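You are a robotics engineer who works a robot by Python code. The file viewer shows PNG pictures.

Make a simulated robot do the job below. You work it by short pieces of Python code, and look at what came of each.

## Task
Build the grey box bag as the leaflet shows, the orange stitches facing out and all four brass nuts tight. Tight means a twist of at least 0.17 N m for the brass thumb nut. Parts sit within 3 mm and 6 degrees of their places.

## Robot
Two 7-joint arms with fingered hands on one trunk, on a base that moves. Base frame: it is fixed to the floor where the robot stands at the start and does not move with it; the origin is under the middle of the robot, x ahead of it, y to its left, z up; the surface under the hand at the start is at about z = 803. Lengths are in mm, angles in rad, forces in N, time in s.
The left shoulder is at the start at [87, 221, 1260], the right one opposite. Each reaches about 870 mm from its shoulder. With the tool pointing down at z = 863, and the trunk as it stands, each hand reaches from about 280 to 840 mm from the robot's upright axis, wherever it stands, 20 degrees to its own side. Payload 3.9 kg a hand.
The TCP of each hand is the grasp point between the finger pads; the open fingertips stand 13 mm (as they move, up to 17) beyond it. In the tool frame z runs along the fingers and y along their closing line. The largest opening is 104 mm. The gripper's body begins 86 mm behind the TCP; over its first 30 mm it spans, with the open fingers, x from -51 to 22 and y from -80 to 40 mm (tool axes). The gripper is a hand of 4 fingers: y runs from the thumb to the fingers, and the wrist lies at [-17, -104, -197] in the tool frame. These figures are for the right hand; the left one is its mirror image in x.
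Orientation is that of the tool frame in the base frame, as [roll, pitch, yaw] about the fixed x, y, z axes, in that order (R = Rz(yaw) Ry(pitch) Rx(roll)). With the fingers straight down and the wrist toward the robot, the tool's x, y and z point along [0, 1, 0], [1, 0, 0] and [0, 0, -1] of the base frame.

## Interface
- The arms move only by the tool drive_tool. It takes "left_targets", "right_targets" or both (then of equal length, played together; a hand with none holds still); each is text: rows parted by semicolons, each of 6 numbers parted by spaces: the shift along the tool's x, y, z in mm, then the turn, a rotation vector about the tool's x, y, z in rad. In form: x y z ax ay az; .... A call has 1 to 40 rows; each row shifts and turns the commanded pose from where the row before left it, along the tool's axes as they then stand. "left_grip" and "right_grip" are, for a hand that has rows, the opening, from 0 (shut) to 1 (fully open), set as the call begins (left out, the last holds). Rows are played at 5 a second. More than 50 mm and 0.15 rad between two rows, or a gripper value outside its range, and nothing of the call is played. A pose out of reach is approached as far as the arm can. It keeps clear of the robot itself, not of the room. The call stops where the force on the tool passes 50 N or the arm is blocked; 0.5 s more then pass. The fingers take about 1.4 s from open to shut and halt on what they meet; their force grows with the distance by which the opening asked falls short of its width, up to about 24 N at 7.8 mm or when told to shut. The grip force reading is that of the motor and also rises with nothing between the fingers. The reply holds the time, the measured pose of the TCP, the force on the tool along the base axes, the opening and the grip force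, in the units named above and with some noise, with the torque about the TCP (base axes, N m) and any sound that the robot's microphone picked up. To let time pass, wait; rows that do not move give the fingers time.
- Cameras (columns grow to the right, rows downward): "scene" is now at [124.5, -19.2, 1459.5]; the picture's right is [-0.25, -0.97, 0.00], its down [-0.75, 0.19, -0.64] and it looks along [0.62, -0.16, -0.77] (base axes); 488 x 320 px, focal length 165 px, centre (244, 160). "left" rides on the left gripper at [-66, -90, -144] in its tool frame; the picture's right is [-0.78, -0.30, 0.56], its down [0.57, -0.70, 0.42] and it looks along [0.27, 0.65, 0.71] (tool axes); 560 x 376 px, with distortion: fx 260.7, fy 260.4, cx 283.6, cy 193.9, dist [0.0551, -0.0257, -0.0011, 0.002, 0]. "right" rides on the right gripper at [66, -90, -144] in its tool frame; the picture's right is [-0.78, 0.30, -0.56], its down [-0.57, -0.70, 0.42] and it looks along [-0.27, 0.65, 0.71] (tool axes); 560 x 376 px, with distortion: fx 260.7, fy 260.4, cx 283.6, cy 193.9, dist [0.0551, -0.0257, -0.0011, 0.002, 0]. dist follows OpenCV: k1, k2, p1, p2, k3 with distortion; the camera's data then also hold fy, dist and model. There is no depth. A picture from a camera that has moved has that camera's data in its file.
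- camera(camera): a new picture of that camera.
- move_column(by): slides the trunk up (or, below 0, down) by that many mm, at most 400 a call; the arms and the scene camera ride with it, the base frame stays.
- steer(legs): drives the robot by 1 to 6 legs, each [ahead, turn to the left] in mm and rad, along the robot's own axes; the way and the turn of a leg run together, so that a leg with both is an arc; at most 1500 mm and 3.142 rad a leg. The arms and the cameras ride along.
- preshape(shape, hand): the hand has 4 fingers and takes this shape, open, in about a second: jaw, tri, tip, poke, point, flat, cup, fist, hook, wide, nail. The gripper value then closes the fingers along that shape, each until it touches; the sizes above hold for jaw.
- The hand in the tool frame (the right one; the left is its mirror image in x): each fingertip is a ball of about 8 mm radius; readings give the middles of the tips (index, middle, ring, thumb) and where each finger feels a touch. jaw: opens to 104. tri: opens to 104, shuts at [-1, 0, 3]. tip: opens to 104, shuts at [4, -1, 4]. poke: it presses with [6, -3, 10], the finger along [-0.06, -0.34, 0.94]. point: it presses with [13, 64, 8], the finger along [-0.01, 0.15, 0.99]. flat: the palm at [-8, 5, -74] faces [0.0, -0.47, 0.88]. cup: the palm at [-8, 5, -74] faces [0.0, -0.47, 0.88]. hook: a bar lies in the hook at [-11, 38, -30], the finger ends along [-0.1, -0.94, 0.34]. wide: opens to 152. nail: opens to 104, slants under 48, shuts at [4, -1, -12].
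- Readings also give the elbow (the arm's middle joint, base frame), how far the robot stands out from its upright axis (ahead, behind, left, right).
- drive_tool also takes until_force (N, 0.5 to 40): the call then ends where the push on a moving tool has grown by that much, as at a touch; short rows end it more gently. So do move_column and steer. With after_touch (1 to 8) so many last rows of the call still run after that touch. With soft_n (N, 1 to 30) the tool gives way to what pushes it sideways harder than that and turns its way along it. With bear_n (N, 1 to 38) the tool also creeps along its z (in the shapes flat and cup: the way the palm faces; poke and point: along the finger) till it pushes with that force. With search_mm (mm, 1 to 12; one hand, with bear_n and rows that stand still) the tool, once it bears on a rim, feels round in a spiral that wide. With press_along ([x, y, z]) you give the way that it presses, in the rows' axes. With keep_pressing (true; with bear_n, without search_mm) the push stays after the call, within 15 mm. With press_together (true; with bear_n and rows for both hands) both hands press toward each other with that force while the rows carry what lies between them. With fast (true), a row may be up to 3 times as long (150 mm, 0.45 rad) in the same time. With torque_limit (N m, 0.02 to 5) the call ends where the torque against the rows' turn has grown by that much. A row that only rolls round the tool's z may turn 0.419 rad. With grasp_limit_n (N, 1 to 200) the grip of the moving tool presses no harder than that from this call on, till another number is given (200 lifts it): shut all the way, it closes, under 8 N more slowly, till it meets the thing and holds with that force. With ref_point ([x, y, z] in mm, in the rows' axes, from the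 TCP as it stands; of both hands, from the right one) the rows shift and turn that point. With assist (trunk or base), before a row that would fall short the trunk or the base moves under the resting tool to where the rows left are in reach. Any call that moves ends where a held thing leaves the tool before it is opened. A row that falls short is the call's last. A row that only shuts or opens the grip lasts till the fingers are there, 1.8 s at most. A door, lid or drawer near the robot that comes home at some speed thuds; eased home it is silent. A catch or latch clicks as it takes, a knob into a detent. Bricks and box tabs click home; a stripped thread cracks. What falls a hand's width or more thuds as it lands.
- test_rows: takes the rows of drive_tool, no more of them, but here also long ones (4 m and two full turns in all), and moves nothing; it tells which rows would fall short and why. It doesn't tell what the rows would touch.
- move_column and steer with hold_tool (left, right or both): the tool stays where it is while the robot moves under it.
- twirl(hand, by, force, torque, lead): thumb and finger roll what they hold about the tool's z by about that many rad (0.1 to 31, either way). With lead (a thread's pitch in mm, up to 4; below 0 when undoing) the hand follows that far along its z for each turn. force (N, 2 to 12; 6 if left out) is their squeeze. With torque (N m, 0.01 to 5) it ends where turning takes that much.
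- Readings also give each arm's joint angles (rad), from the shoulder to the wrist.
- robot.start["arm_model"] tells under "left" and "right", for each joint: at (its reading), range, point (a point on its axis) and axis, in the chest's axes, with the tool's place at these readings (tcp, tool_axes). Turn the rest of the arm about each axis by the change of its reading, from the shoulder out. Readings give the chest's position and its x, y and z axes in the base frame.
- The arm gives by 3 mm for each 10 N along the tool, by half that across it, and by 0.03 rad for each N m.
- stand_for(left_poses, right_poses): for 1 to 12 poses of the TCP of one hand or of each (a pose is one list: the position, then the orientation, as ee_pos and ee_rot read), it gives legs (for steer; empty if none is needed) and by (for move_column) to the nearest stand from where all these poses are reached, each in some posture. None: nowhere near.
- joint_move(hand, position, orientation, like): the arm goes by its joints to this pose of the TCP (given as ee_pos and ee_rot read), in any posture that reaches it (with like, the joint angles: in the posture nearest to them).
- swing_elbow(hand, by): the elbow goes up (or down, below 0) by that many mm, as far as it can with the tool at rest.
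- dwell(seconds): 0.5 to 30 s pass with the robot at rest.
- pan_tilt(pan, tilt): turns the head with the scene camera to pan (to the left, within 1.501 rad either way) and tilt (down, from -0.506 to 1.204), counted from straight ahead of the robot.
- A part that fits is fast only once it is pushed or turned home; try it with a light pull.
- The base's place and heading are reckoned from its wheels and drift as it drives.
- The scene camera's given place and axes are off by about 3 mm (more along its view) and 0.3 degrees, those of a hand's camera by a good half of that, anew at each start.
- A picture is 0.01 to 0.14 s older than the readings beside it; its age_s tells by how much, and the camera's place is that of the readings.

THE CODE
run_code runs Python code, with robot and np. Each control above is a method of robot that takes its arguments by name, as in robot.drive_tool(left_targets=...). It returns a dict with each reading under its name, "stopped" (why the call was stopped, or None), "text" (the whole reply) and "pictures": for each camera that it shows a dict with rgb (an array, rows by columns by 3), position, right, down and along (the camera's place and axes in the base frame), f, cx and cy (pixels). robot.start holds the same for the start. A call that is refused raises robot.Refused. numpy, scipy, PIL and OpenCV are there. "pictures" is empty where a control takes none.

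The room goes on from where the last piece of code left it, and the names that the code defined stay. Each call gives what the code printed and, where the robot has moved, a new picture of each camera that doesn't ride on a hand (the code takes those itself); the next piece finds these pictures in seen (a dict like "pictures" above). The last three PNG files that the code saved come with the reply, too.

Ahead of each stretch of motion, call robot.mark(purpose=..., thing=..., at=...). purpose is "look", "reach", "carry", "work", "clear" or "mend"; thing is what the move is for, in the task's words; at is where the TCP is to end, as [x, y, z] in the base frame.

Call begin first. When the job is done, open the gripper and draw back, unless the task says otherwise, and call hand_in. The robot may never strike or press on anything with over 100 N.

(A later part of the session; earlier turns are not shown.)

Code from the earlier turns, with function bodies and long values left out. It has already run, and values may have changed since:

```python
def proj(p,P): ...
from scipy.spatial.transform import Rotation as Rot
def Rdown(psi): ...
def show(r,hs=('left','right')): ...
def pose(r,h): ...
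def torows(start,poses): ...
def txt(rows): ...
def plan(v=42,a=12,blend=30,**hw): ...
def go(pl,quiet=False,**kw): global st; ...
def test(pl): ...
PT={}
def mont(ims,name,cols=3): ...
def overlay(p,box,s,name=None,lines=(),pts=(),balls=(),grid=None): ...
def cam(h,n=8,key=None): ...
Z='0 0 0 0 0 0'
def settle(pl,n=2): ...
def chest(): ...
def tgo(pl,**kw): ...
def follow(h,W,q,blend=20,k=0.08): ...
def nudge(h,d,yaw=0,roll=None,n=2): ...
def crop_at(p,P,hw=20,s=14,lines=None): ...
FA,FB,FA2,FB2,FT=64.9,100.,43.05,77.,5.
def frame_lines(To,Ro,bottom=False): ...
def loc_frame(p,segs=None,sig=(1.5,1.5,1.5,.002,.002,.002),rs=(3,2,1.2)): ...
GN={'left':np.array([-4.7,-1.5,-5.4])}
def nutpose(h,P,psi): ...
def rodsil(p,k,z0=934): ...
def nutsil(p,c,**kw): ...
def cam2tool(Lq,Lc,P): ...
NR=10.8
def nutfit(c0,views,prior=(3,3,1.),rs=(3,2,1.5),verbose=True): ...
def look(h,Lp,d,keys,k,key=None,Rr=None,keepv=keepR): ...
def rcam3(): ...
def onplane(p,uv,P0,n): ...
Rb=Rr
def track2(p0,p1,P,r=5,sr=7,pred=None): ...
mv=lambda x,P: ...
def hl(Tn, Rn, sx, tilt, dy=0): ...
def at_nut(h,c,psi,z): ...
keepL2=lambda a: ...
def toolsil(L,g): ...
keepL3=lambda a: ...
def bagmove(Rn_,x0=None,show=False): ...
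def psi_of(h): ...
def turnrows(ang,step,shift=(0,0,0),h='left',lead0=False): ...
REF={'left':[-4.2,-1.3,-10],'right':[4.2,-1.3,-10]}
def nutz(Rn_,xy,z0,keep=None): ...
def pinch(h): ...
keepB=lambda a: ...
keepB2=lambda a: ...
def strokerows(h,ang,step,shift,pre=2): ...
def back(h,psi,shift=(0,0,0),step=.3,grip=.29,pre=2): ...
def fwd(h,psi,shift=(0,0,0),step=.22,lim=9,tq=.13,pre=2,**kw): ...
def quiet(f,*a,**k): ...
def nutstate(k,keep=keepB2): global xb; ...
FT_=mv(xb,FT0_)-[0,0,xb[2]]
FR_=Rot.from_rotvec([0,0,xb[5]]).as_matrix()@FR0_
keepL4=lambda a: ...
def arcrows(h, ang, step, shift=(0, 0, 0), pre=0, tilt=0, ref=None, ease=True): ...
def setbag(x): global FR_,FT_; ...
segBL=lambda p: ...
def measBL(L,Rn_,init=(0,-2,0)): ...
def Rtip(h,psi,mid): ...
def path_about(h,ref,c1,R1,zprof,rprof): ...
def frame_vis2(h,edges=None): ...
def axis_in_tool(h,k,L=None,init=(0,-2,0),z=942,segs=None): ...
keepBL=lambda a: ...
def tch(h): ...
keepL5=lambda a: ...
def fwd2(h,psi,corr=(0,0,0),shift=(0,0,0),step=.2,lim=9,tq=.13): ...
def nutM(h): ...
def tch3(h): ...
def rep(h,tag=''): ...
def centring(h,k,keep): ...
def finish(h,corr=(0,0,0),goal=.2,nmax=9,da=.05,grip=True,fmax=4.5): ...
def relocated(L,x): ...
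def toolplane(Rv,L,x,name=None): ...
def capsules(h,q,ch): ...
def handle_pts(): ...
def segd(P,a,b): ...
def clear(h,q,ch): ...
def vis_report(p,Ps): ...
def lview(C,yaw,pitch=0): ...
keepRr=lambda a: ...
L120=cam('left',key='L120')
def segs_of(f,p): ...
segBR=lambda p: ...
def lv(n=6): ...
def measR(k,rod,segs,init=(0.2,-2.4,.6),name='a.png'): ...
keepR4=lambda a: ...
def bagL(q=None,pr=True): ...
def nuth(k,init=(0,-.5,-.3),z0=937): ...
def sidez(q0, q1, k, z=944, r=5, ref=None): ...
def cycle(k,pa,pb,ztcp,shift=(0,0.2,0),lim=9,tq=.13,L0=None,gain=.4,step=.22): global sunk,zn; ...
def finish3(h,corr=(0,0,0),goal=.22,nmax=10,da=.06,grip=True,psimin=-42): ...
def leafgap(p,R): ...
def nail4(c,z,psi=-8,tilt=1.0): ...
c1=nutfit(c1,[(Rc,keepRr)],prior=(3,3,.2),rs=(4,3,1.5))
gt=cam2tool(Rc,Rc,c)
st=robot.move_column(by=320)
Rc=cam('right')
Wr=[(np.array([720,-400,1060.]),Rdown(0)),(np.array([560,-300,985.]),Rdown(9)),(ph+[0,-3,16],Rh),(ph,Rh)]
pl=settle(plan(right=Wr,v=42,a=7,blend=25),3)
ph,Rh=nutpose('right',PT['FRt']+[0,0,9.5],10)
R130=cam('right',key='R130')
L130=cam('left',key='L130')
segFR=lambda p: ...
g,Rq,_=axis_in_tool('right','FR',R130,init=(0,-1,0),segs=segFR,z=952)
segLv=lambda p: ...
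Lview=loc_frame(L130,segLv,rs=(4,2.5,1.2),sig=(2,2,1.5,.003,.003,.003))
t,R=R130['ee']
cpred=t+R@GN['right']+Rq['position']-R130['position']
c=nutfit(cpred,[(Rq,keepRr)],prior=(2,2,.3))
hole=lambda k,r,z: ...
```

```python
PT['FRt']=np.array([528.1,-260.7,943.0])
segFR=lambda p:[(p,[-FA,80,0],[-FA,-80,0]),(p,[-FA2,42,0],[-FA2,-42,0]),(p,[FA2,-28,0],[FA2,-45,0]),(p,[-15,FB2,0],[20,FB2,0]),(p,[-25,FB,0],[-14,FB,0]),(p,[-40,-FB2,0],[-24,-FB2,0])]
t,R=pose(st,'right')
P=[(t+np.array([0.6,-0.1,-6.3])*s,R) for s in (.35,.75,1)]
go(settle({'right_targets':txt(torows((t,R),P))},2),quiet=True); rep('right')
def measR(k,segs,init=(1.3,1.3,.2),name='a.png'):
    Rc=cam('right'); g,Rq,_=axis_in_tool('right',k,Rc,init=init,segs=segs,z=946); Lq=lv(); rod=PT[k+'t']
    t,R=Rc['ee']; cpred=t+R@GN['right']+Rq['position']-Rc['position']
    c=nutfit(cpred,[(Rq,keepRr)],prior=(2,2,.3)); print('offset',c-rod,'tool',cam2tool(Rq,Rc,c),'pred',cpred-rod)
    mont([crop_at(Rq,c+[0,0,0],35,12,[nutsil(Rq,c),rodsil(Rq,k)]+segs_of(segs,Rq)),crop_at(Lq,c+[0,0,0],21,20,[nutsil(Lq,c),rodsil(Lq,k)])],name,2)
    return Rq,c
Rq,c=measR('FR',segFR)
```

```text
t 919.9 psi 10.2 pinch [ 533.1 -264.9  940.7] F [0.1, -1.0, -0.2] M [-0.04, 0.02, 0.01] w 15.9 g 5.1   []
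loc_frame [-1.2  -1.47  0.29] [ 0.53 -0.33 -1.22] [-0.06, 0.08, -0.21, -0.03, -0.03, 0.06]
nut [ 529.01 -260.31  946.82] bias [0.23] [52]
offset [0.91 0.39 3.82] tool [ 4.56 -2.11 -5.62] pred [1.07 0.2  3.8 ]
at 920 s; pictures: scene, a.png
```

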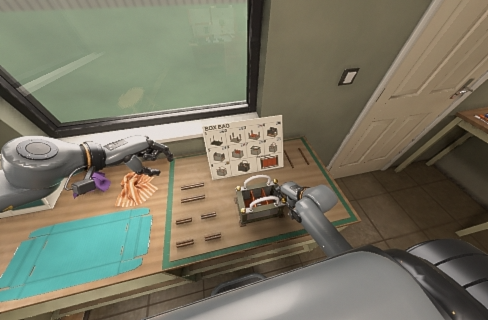

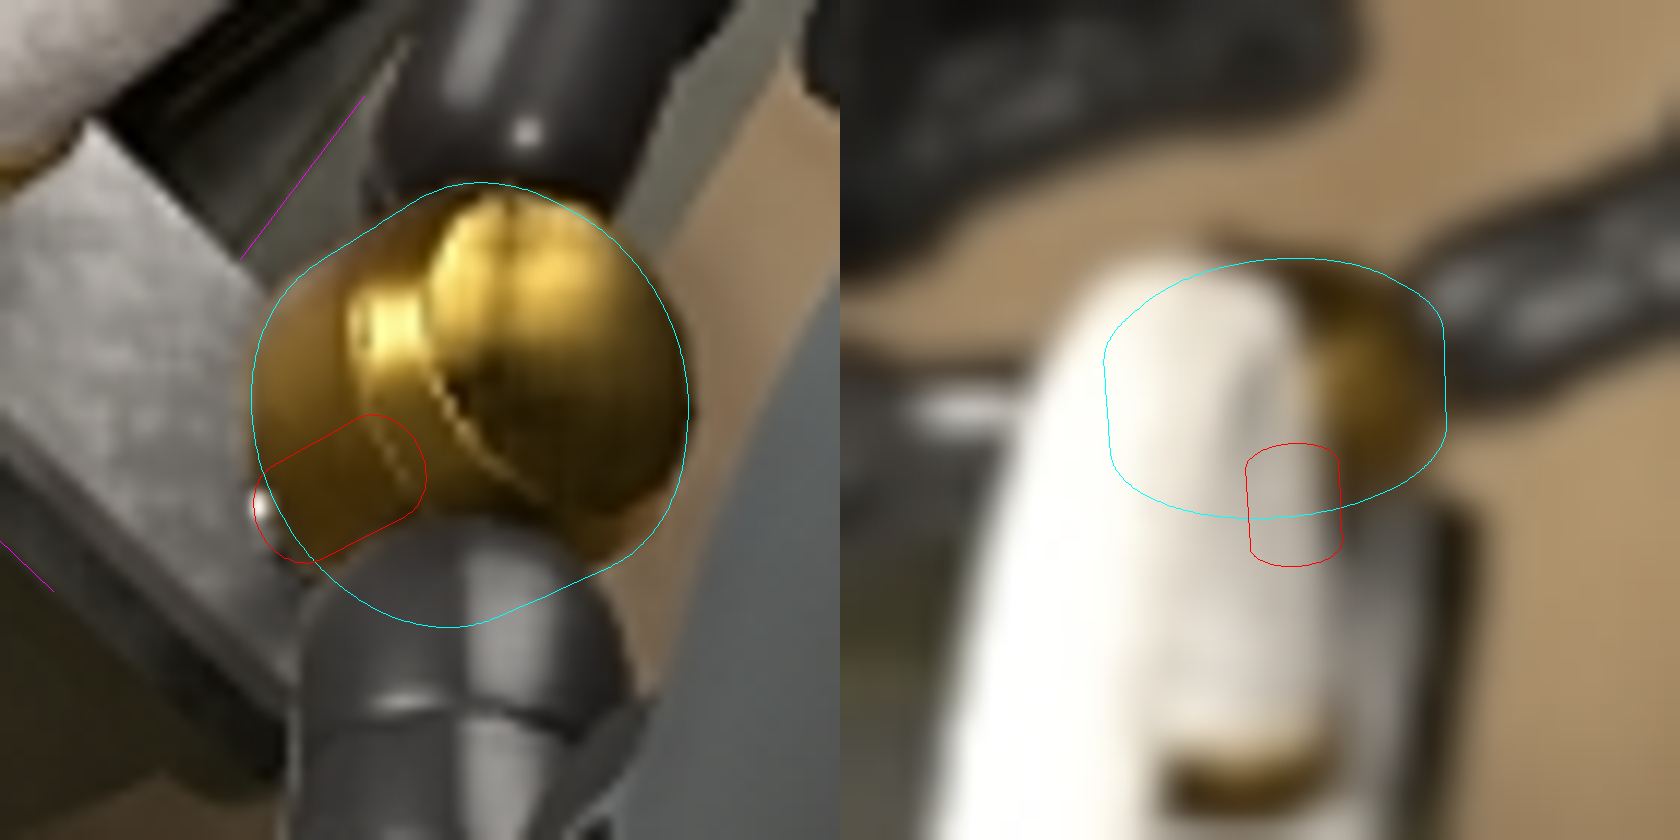

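```python
REF['right']=[4.4,-2.1,-10]
t,R=pose(st,'right')
P=[(t+[-1.0,-0.5,-z],R) for z in (0.8,2,3.2,4.4,5.6,6.8,8,9,10,11,11.7)]
go({'right_targets':txt(torows((t,R),P))},until_force=2,quiet=True); rep('right'); print(st['right_fingertips'],st.get('right_touch'))
Rq,c=measR('FR',segFR,init=(0,0,.2))
```

```text
t 921.4 psi 10.2 pinch [ 527.1 -259.2  938.9] F [0.2, -0.9, 0.4] M [-0.03, 0.03, -0.02] w 14.3 g 4.2 stopped in row 5 (right hand): the force on the tool changed by as much as was asked; the  {'stopped in row 5 (right hand)': "the force on the tool changed by as much as was asked; the commanded pose now lies on the row's line, as far along as the tool got"} 
[[8.5, 12.4, -12.0], [-10.9, -3.6, -56.2], [-30.1, -5.0, -62.3], [1.0, -18.5, -15.2]] [[3.6, 6.4, -6.9], None, None, [2.3, -13.4, -13.5]]
loc_frame [ 0.3  -1.83 -0.62] [ 0.78  0.96 -1.12] [-0.07, 0.07, 0.48, -0.09, 0.04, 0.12]
nut [ 526.72 -261.68  944.12] bias [0.31] [54]
offset [-1.38 -0.98  1.12] tool [ 3.88 -2.66 -5.76] pred [-0.62 -0.45  1.09]
at 921 s; pictures: scene, a.png
```

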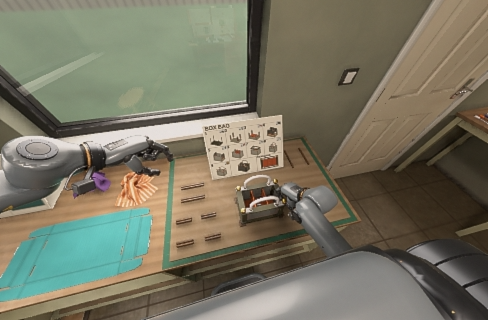

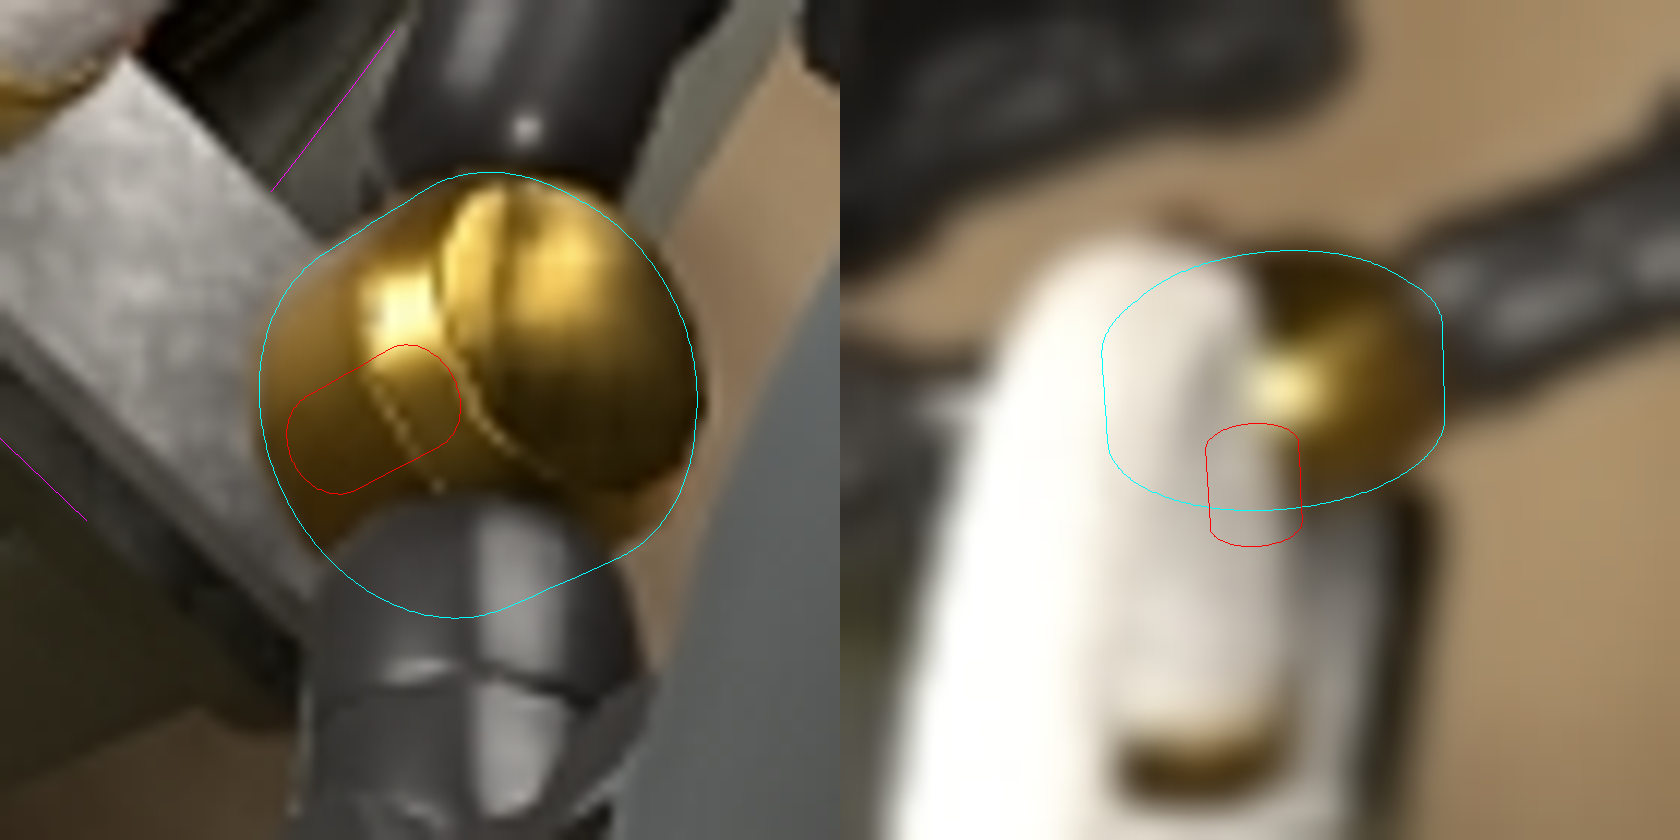

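```python
Rn_=cam('right',n=12)
def nutrings(c,R_):
    a=np.linspace(0,2*np.pi,50); ring=np.c_[np.cos(a),np.sin(a),0*a]
    return [((ring*r+[0,0,z]-[0,0,7])@R_.T+[0,0,7]+c,col) for r,z,col in ((NR,0,(0,255,255)),(NR,8,(255,0,0)),(NR*.93,12,(0,255,0)))]
ims=[]
for p in (R130,Rn_):
    t,R=p['ee']; c_=t+R@np.array([4.5,-2.2,-5.6]); ims.append(overlay(p,(255,212,315,272),14,lines=nutrings(c_,np.eye(3))))
mont(ims,'a.png',2)
mont([overlay(p,(255,212,315,272),14) for p in (R130,Rn_)],'b.png',2)
print(NR)
```

```text
10.8
at 921 s; pictures: a.png, b.png
```

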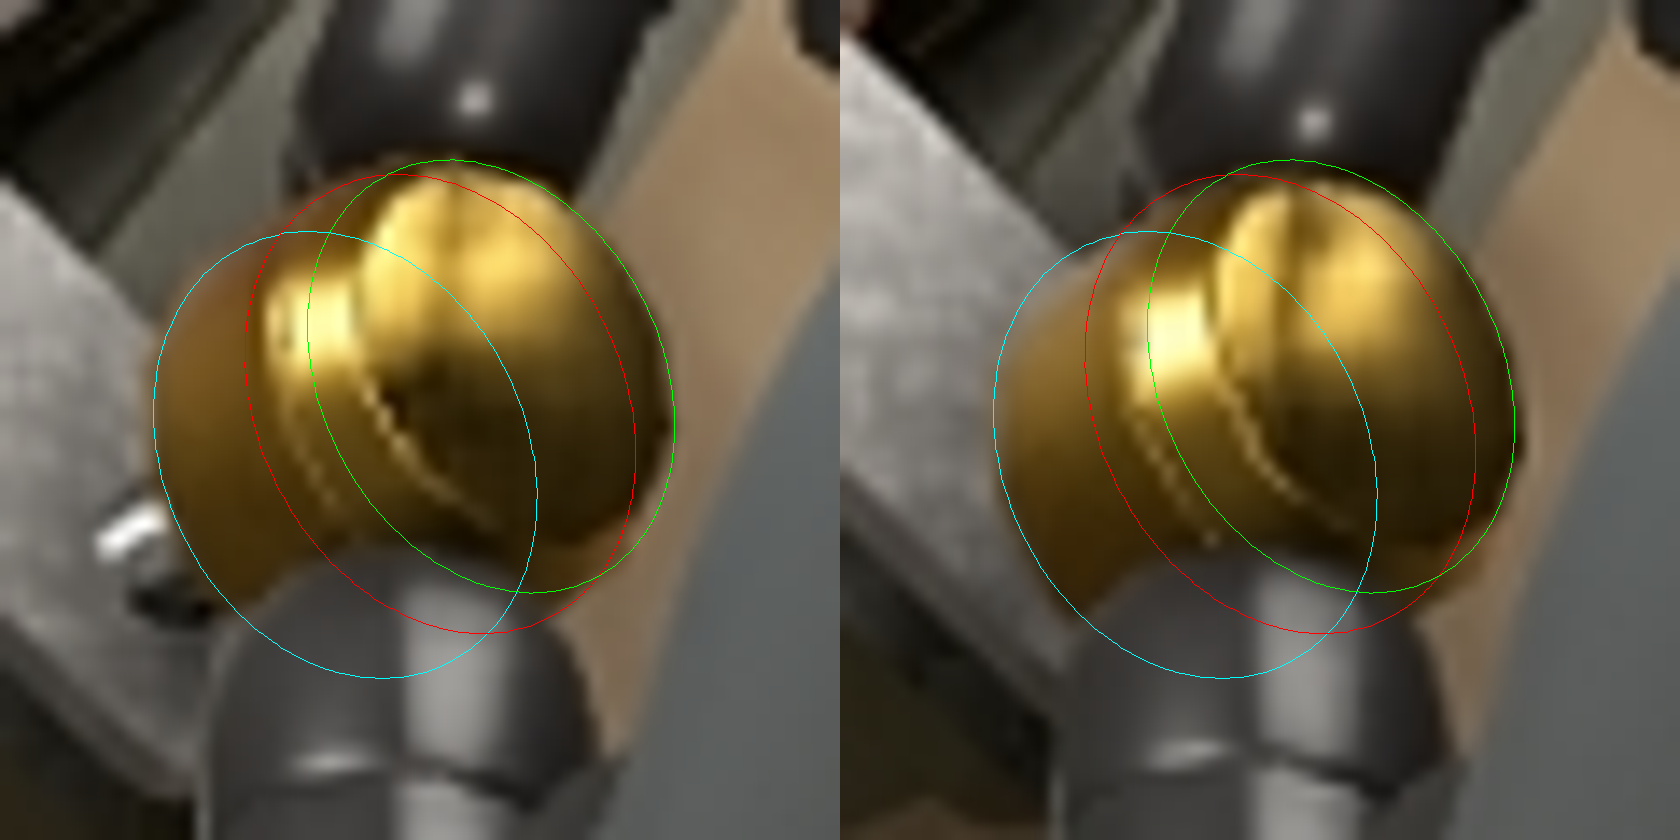

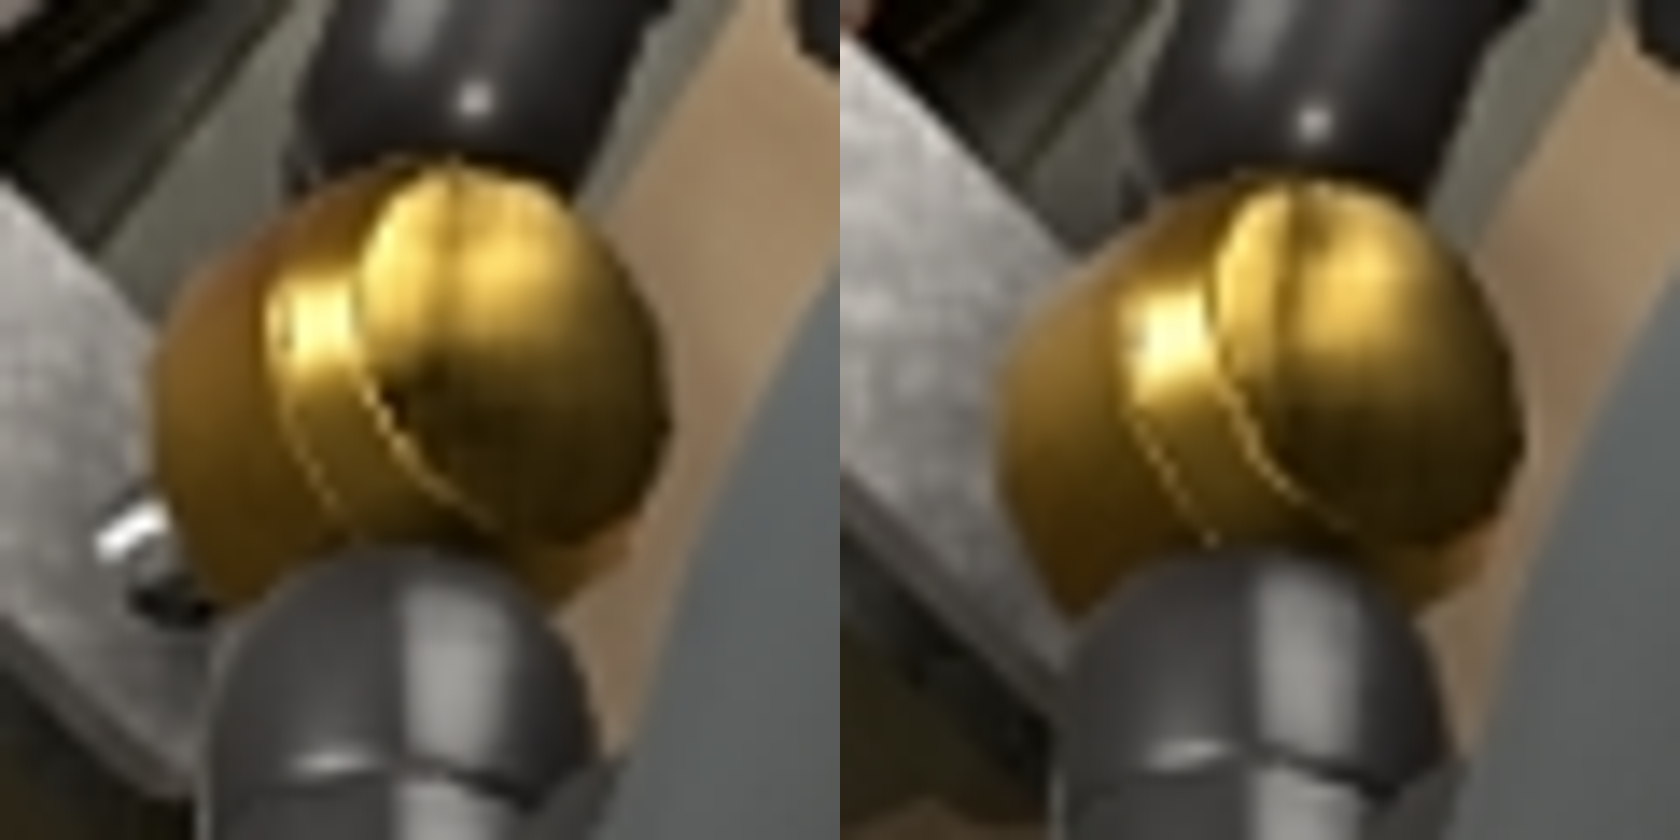

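```python
segFR=lambda p:[(p,[-FA,80,0],[-FA,-80,0]),(p,[-FA2,42,0],[-FA2,-42,0]),(p,[-15,FB2,0],[18,FB2,0]),(p,[-25,FB,0],[-14,FB,0]),(p,[-40,-FB2,0],[-26,-FB2,0])]
GN['right']=np.array([4.2,-2.6,-6.1]); REF['right']=[4.2,-2.6,-10]
nudge('right',(1.1,0.7,0.2),n=2)
Rq,c=measR('FR',segFR,init=(0,-1,0))
```

```text
t 922.1 stopped None
right [ 532.2 -262.3  938.4] [-3.141, -0.001, 1.748] F [ 0.   0.9 -0.5] M [-0.03, -0.02, 0.01] w 14.2 g 4.9
right joints allow a turn about the tool's z of: [0.698, -4.712]
right_mean force [0.55, -0.41, -0.44]
right_touch [[3.5, 7.1, -8.2], None, None, [1.5, -13.1, -13.7]]
loc_frame [-0.56 -0.64  0.48] [ 1.16  0.21 -0.78] [-0.07, 0.07, -0.05, -0.07, 0.13]
nut [ 527.84 -260.29  945.02] bias [0.31] [54]
offset [-0.26  0.41  2.02] tool [ 4.18 -3.05 -6.21] pred [0.25 0.43 1.98]
at 922 s; pictures: scene, a.png
```

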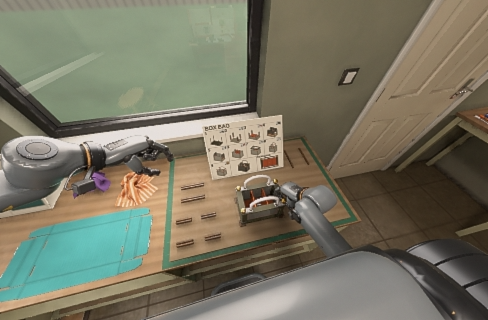

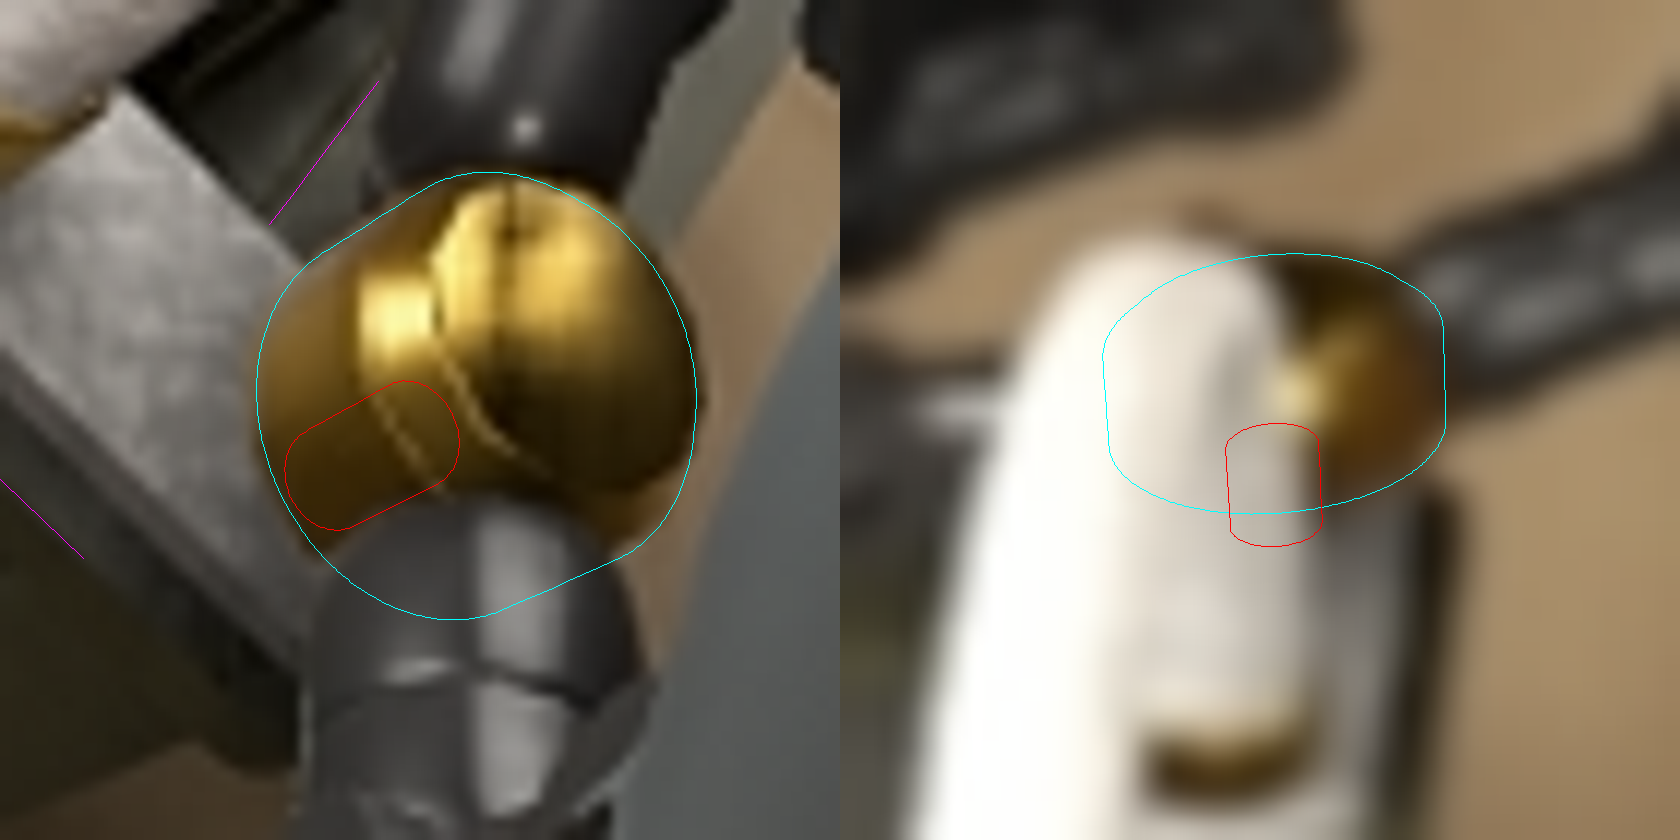

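```python
t,R=pose(st,'right')
P=[(t+[0.1,-0.2,-z],R) for z in (0.8,1.8,2.8,3.8,4.8,5.8,6.8,7.8,8.8,9.6)]
go({'right_targets':txt(torows((t,R),P))},until_force=2,quiet=True); rep('right'); print(st['right_fingertips'],st.get('right_touch'))
Rq,c=measR('FR',segFR,init=(0,-1,0))
```

```text
t 923.3 psi 10.2 pinch [ 527.7 -259.3  937.5] F [0.8, 0.2, -0.4] M [-0.03, 0.0, 0.0] w 12.0 g 5.1 stopped in row 3 (right hand): the force on the tool changed by as much as was asked; the  {'stopped in row 3 (right hand)': "the force on the tool changed by as much as was asked; the commanded pose now lies on the row's line, as far along as the tool got"} 
[[7.9, 11.1, -12.1], [-10.9, -3.6, -56.2], [-30.1, -5.0, -62.3], [-0.3, -15.7, -12.7]] [[4.1, 6.9, -7.3], None, None, [0.5, -12.5, -12.1]]
loc_frame [0.58 0.14 0.06] [ 1.04  0.11 -0.75] [-0.06, 0.06, -0.07, 0.14, 0.2]
nut [ 527.77 -260.01  943.69] bias [0.24] [53]
offset [-0.33  0.69  0.69] tool [ 4.4  -3.04 -6.18] pred [0.18 0.51 0.67]
at 923 s; pictures: scene, a.png
```

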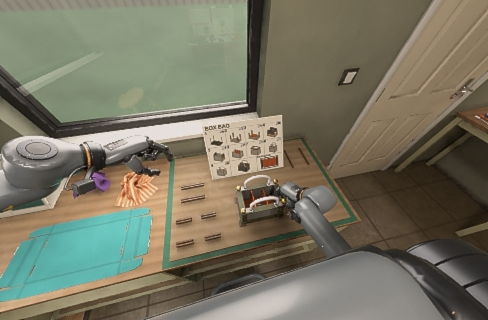

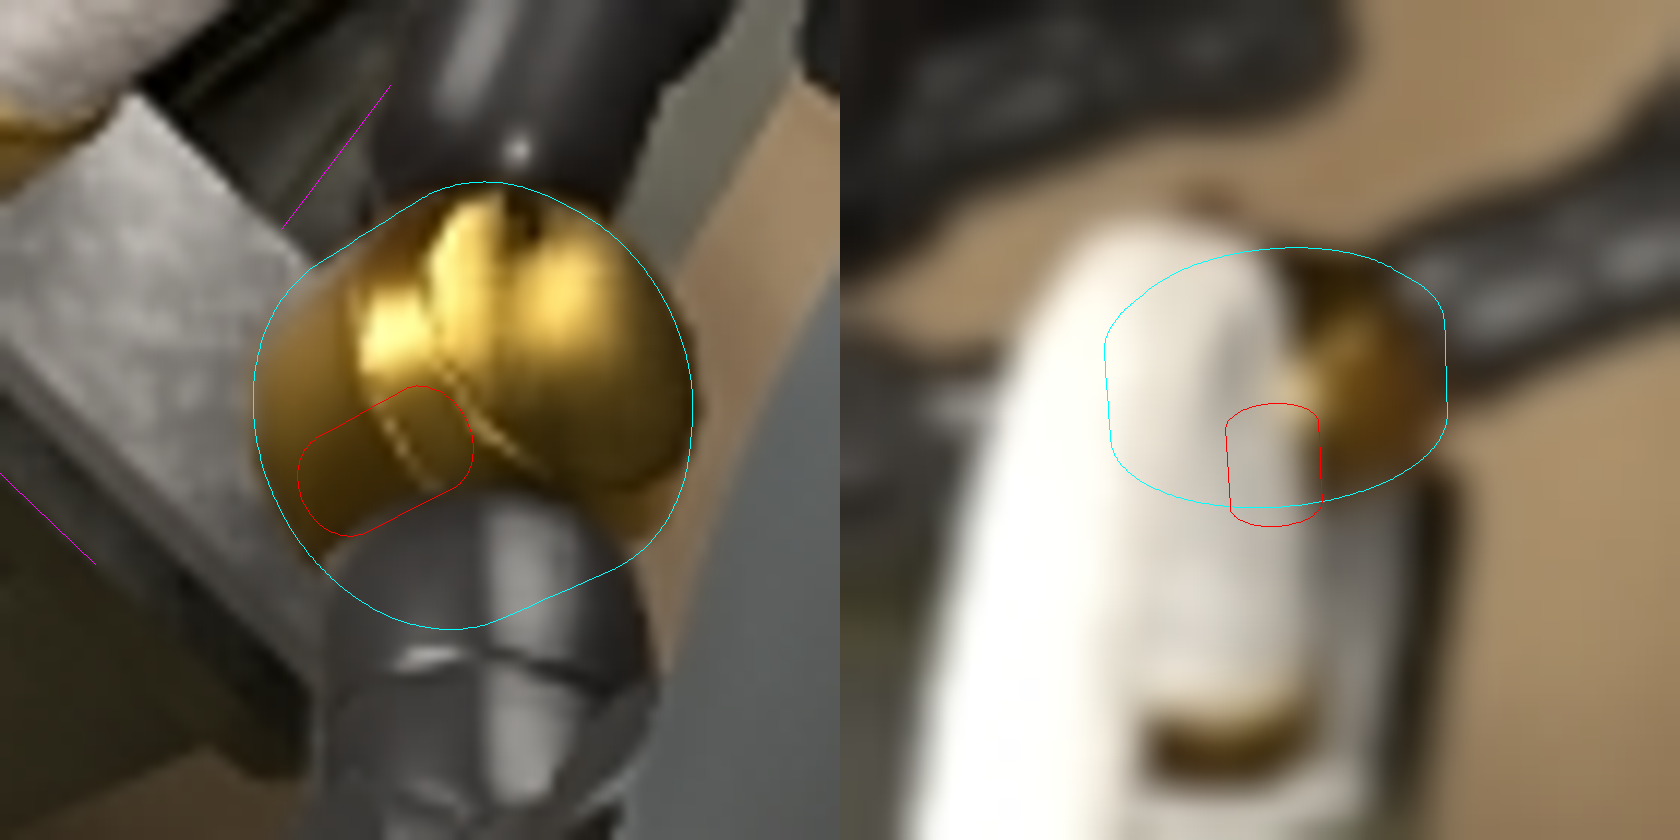

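```python
Rn2=cam('right',n=16)
def rings(p,g,tilt):
    t,R=p['ee']; Rt=R@Rot.from_rotvec(np.radians([tilt[0],tilt[1],0])).as_matrix()
    a=np.linspace(0,2*np.pi,60); ring=np.c_[np.cos(a),np.sin(a),0*a]; c=t+R@(np.array(g)+[0,0,-7])
    return [((ring*r+[0,0,7-z])@Rt.T+c,col) for r,z,col in ((10.9,0,(0,255,255)),(10.9,9.2,(255,0,0)),(8.7,13.6,(0,255,0)))]
box=(255,212,315,272)
mont([overlay(p,box,10,lines=rings(p,[4.5,-2.2,-5.6],(0,0))) for p in (R130,Rn_,Rn2)]+[overlay(p,box,10) for p in (R130,Rn_,Rn2)],'a.png',3)
mont([overlay(p,(235,170,335,330),6) for p in (R130,Rn_,Rn2)],'b.png',3)
```

```text
at 923 s; pictures: a.png, b.png
```

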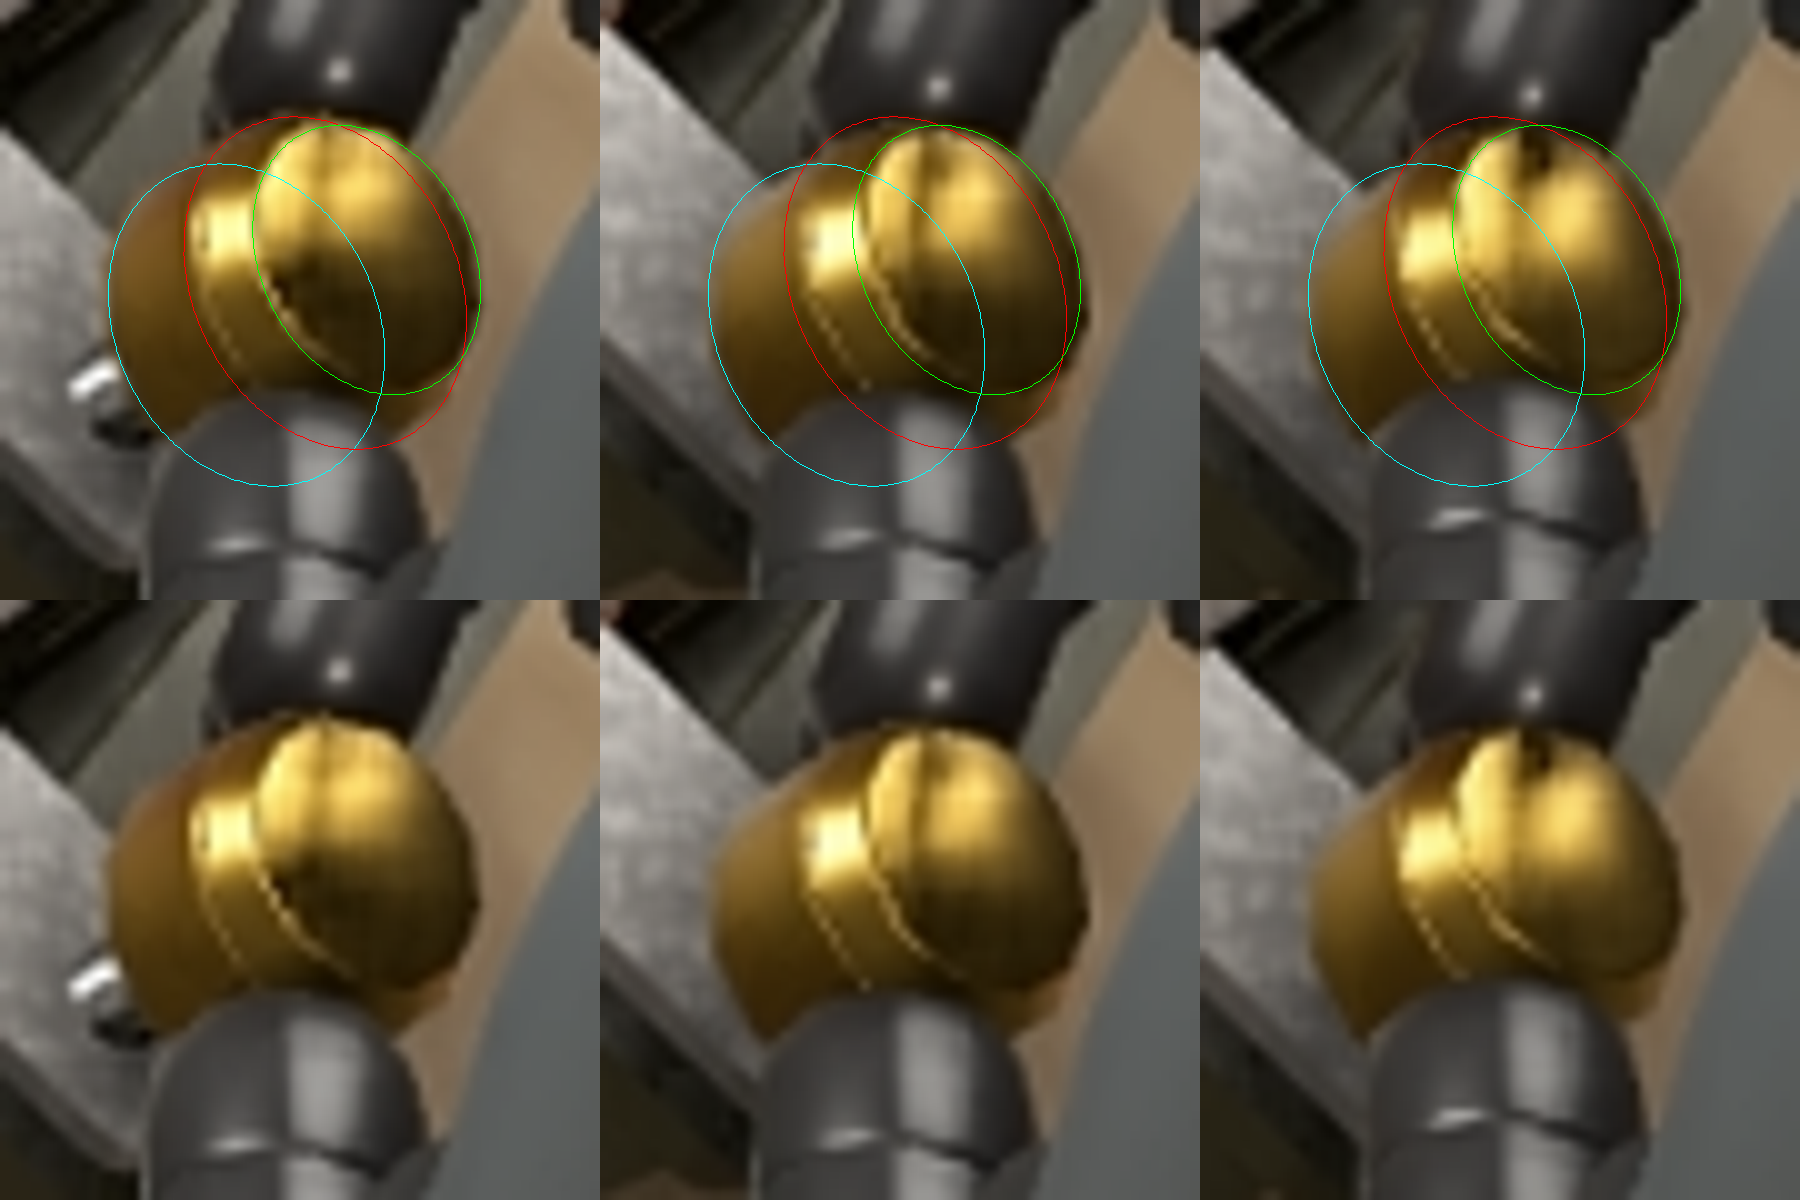

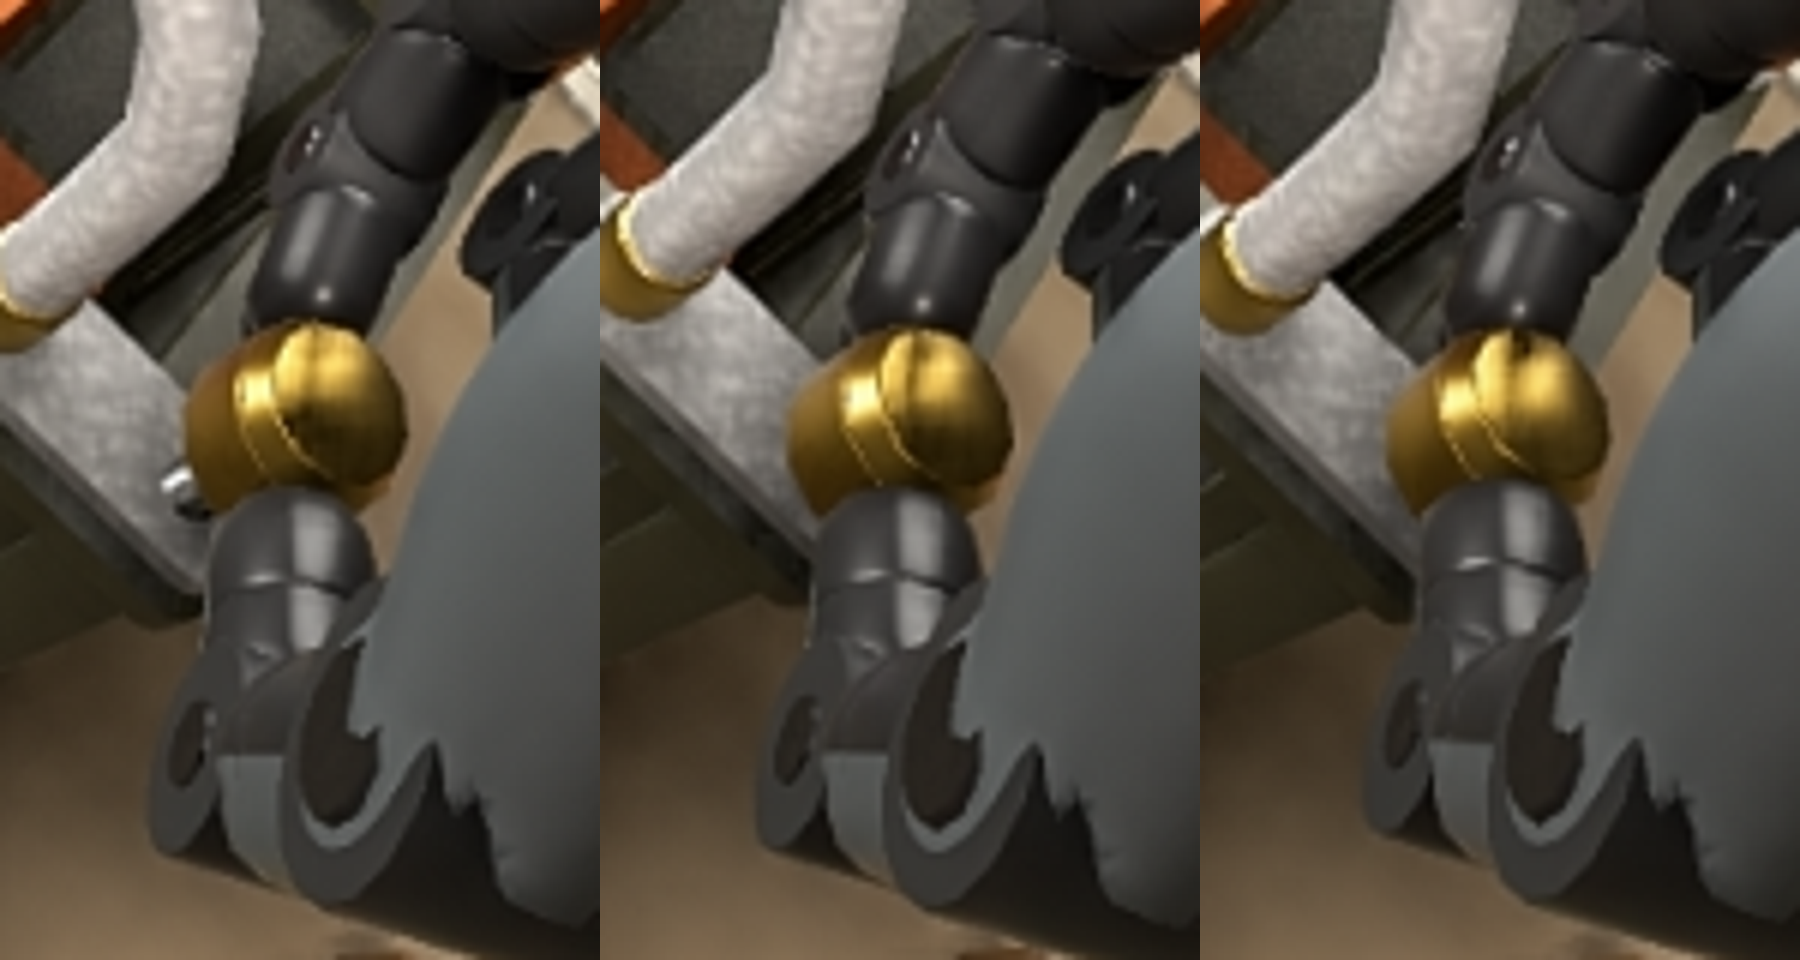

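```python
print(st['time'],pose(st,'right')[0],st['right_width'],PT['FRt'])
segLv0=lambda p:[(p,[-FA,80,0],[-FA,-80,0]),(p,[-FA2,50,0],[-FA2,-45,0]),(p,[FA2,60,0],[FA2,-60,0]),(p,[FA,45,0],[FA,-45,0]),(p,[-25,FB2,0],[38,FB2,0]),(p,[-35,FB,0],[40,FB,0]),(p,[-30,-FB2,0],[10,-FB2,0]),(p,[-35,-FB,0],[10,-FB,0])]
La=loc_frame(L120,segLv0,rs=(4,2.5,1.2),sig=(2,2,1.5,.003,.003,.003))
segRv=lambda p:[(p,[-FA,80,0],[-FA,-80,0]),(p,[-FA2,45,0],[-FA2,-30,0]),(p,[FA2,40,0],[FA2,-45,0]),(p,[-35,-FB,0],[40,-FB,0]),(p,[-35,-FB2,0],[38,-FB2,0]),(p,[-35,FB2,0],[0,FB2,0])]
Ra=loc_frame(Rb,segRv,rs=(4,2.5,1.2),sig=(2,2,1.5,.003,.003,.003))
g,Rh_,_=axis_in_tool('right','FR',R130,init=(1,1,0),segs=segFR,z=952)
P0=np.r_[PT['FRt'][:2],938]
mont([crop_at(La,P0,12,24,[rodsil(La,'FR')]),crop_at(Ra,P0,12,24,[rodsil(Ra,'FR')]),crop_at(Rh_,P0,12,24,[rodsil(Rh_,'FR')]),crop_at(La,P0,12,24,[]),crop_at(Ra,P0,12,24,[]),crop_at(Rh_,P0,12,24,[])],'a.png',3)
overlay(Ra,(60,40,290,230),6,'b.png',lines=segs_of(segRv,Ra)+[rodsil(Ra,'FR'),rodsil(Ra,'BR')])
for nm,p in (('La',La),('Ra',Ra),('Rh',Rh_)): print(nm,[(proj(p,P0+d)-proj(p,P0))[0].round(2).tolist() for d in np.eye(3)])
```

```text
923.3 [ 531.  -263.   937.5] 12.0 [ 528.1 -260.7  943. ]
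loc_frame [ 1.5  -1.1   0.64] [ 0.89  0.53 -8.85] [-0.09, 0.19, -0.05, -0.03, -0.08, 0.03, -0.07, 0.07]
loc_frame [-0.6   0.2   0.16] [ 0.02 -0.93 -2.49] [0.0, 0.05, -0.04, 0.01, -0.02, 0.08]
loc_frame [ 0.51 -0.52  0.3 ] [ 0.82  0.01 -0.95] [-0.06, 0.08, -0.09, 0.01, 0.1]
La [[-1.2, 0.28], [-0.33, 0.45], [-0.08, -0.92]]
Ra [[1.27, 0.13], [-0.37, -0.71], [0.36, -0.96]]
Rh [[0.66, -1.05], [-1.03, -0.93], [0.73, -0.4]]
at 923 s; pictures: a.png, b.png
```

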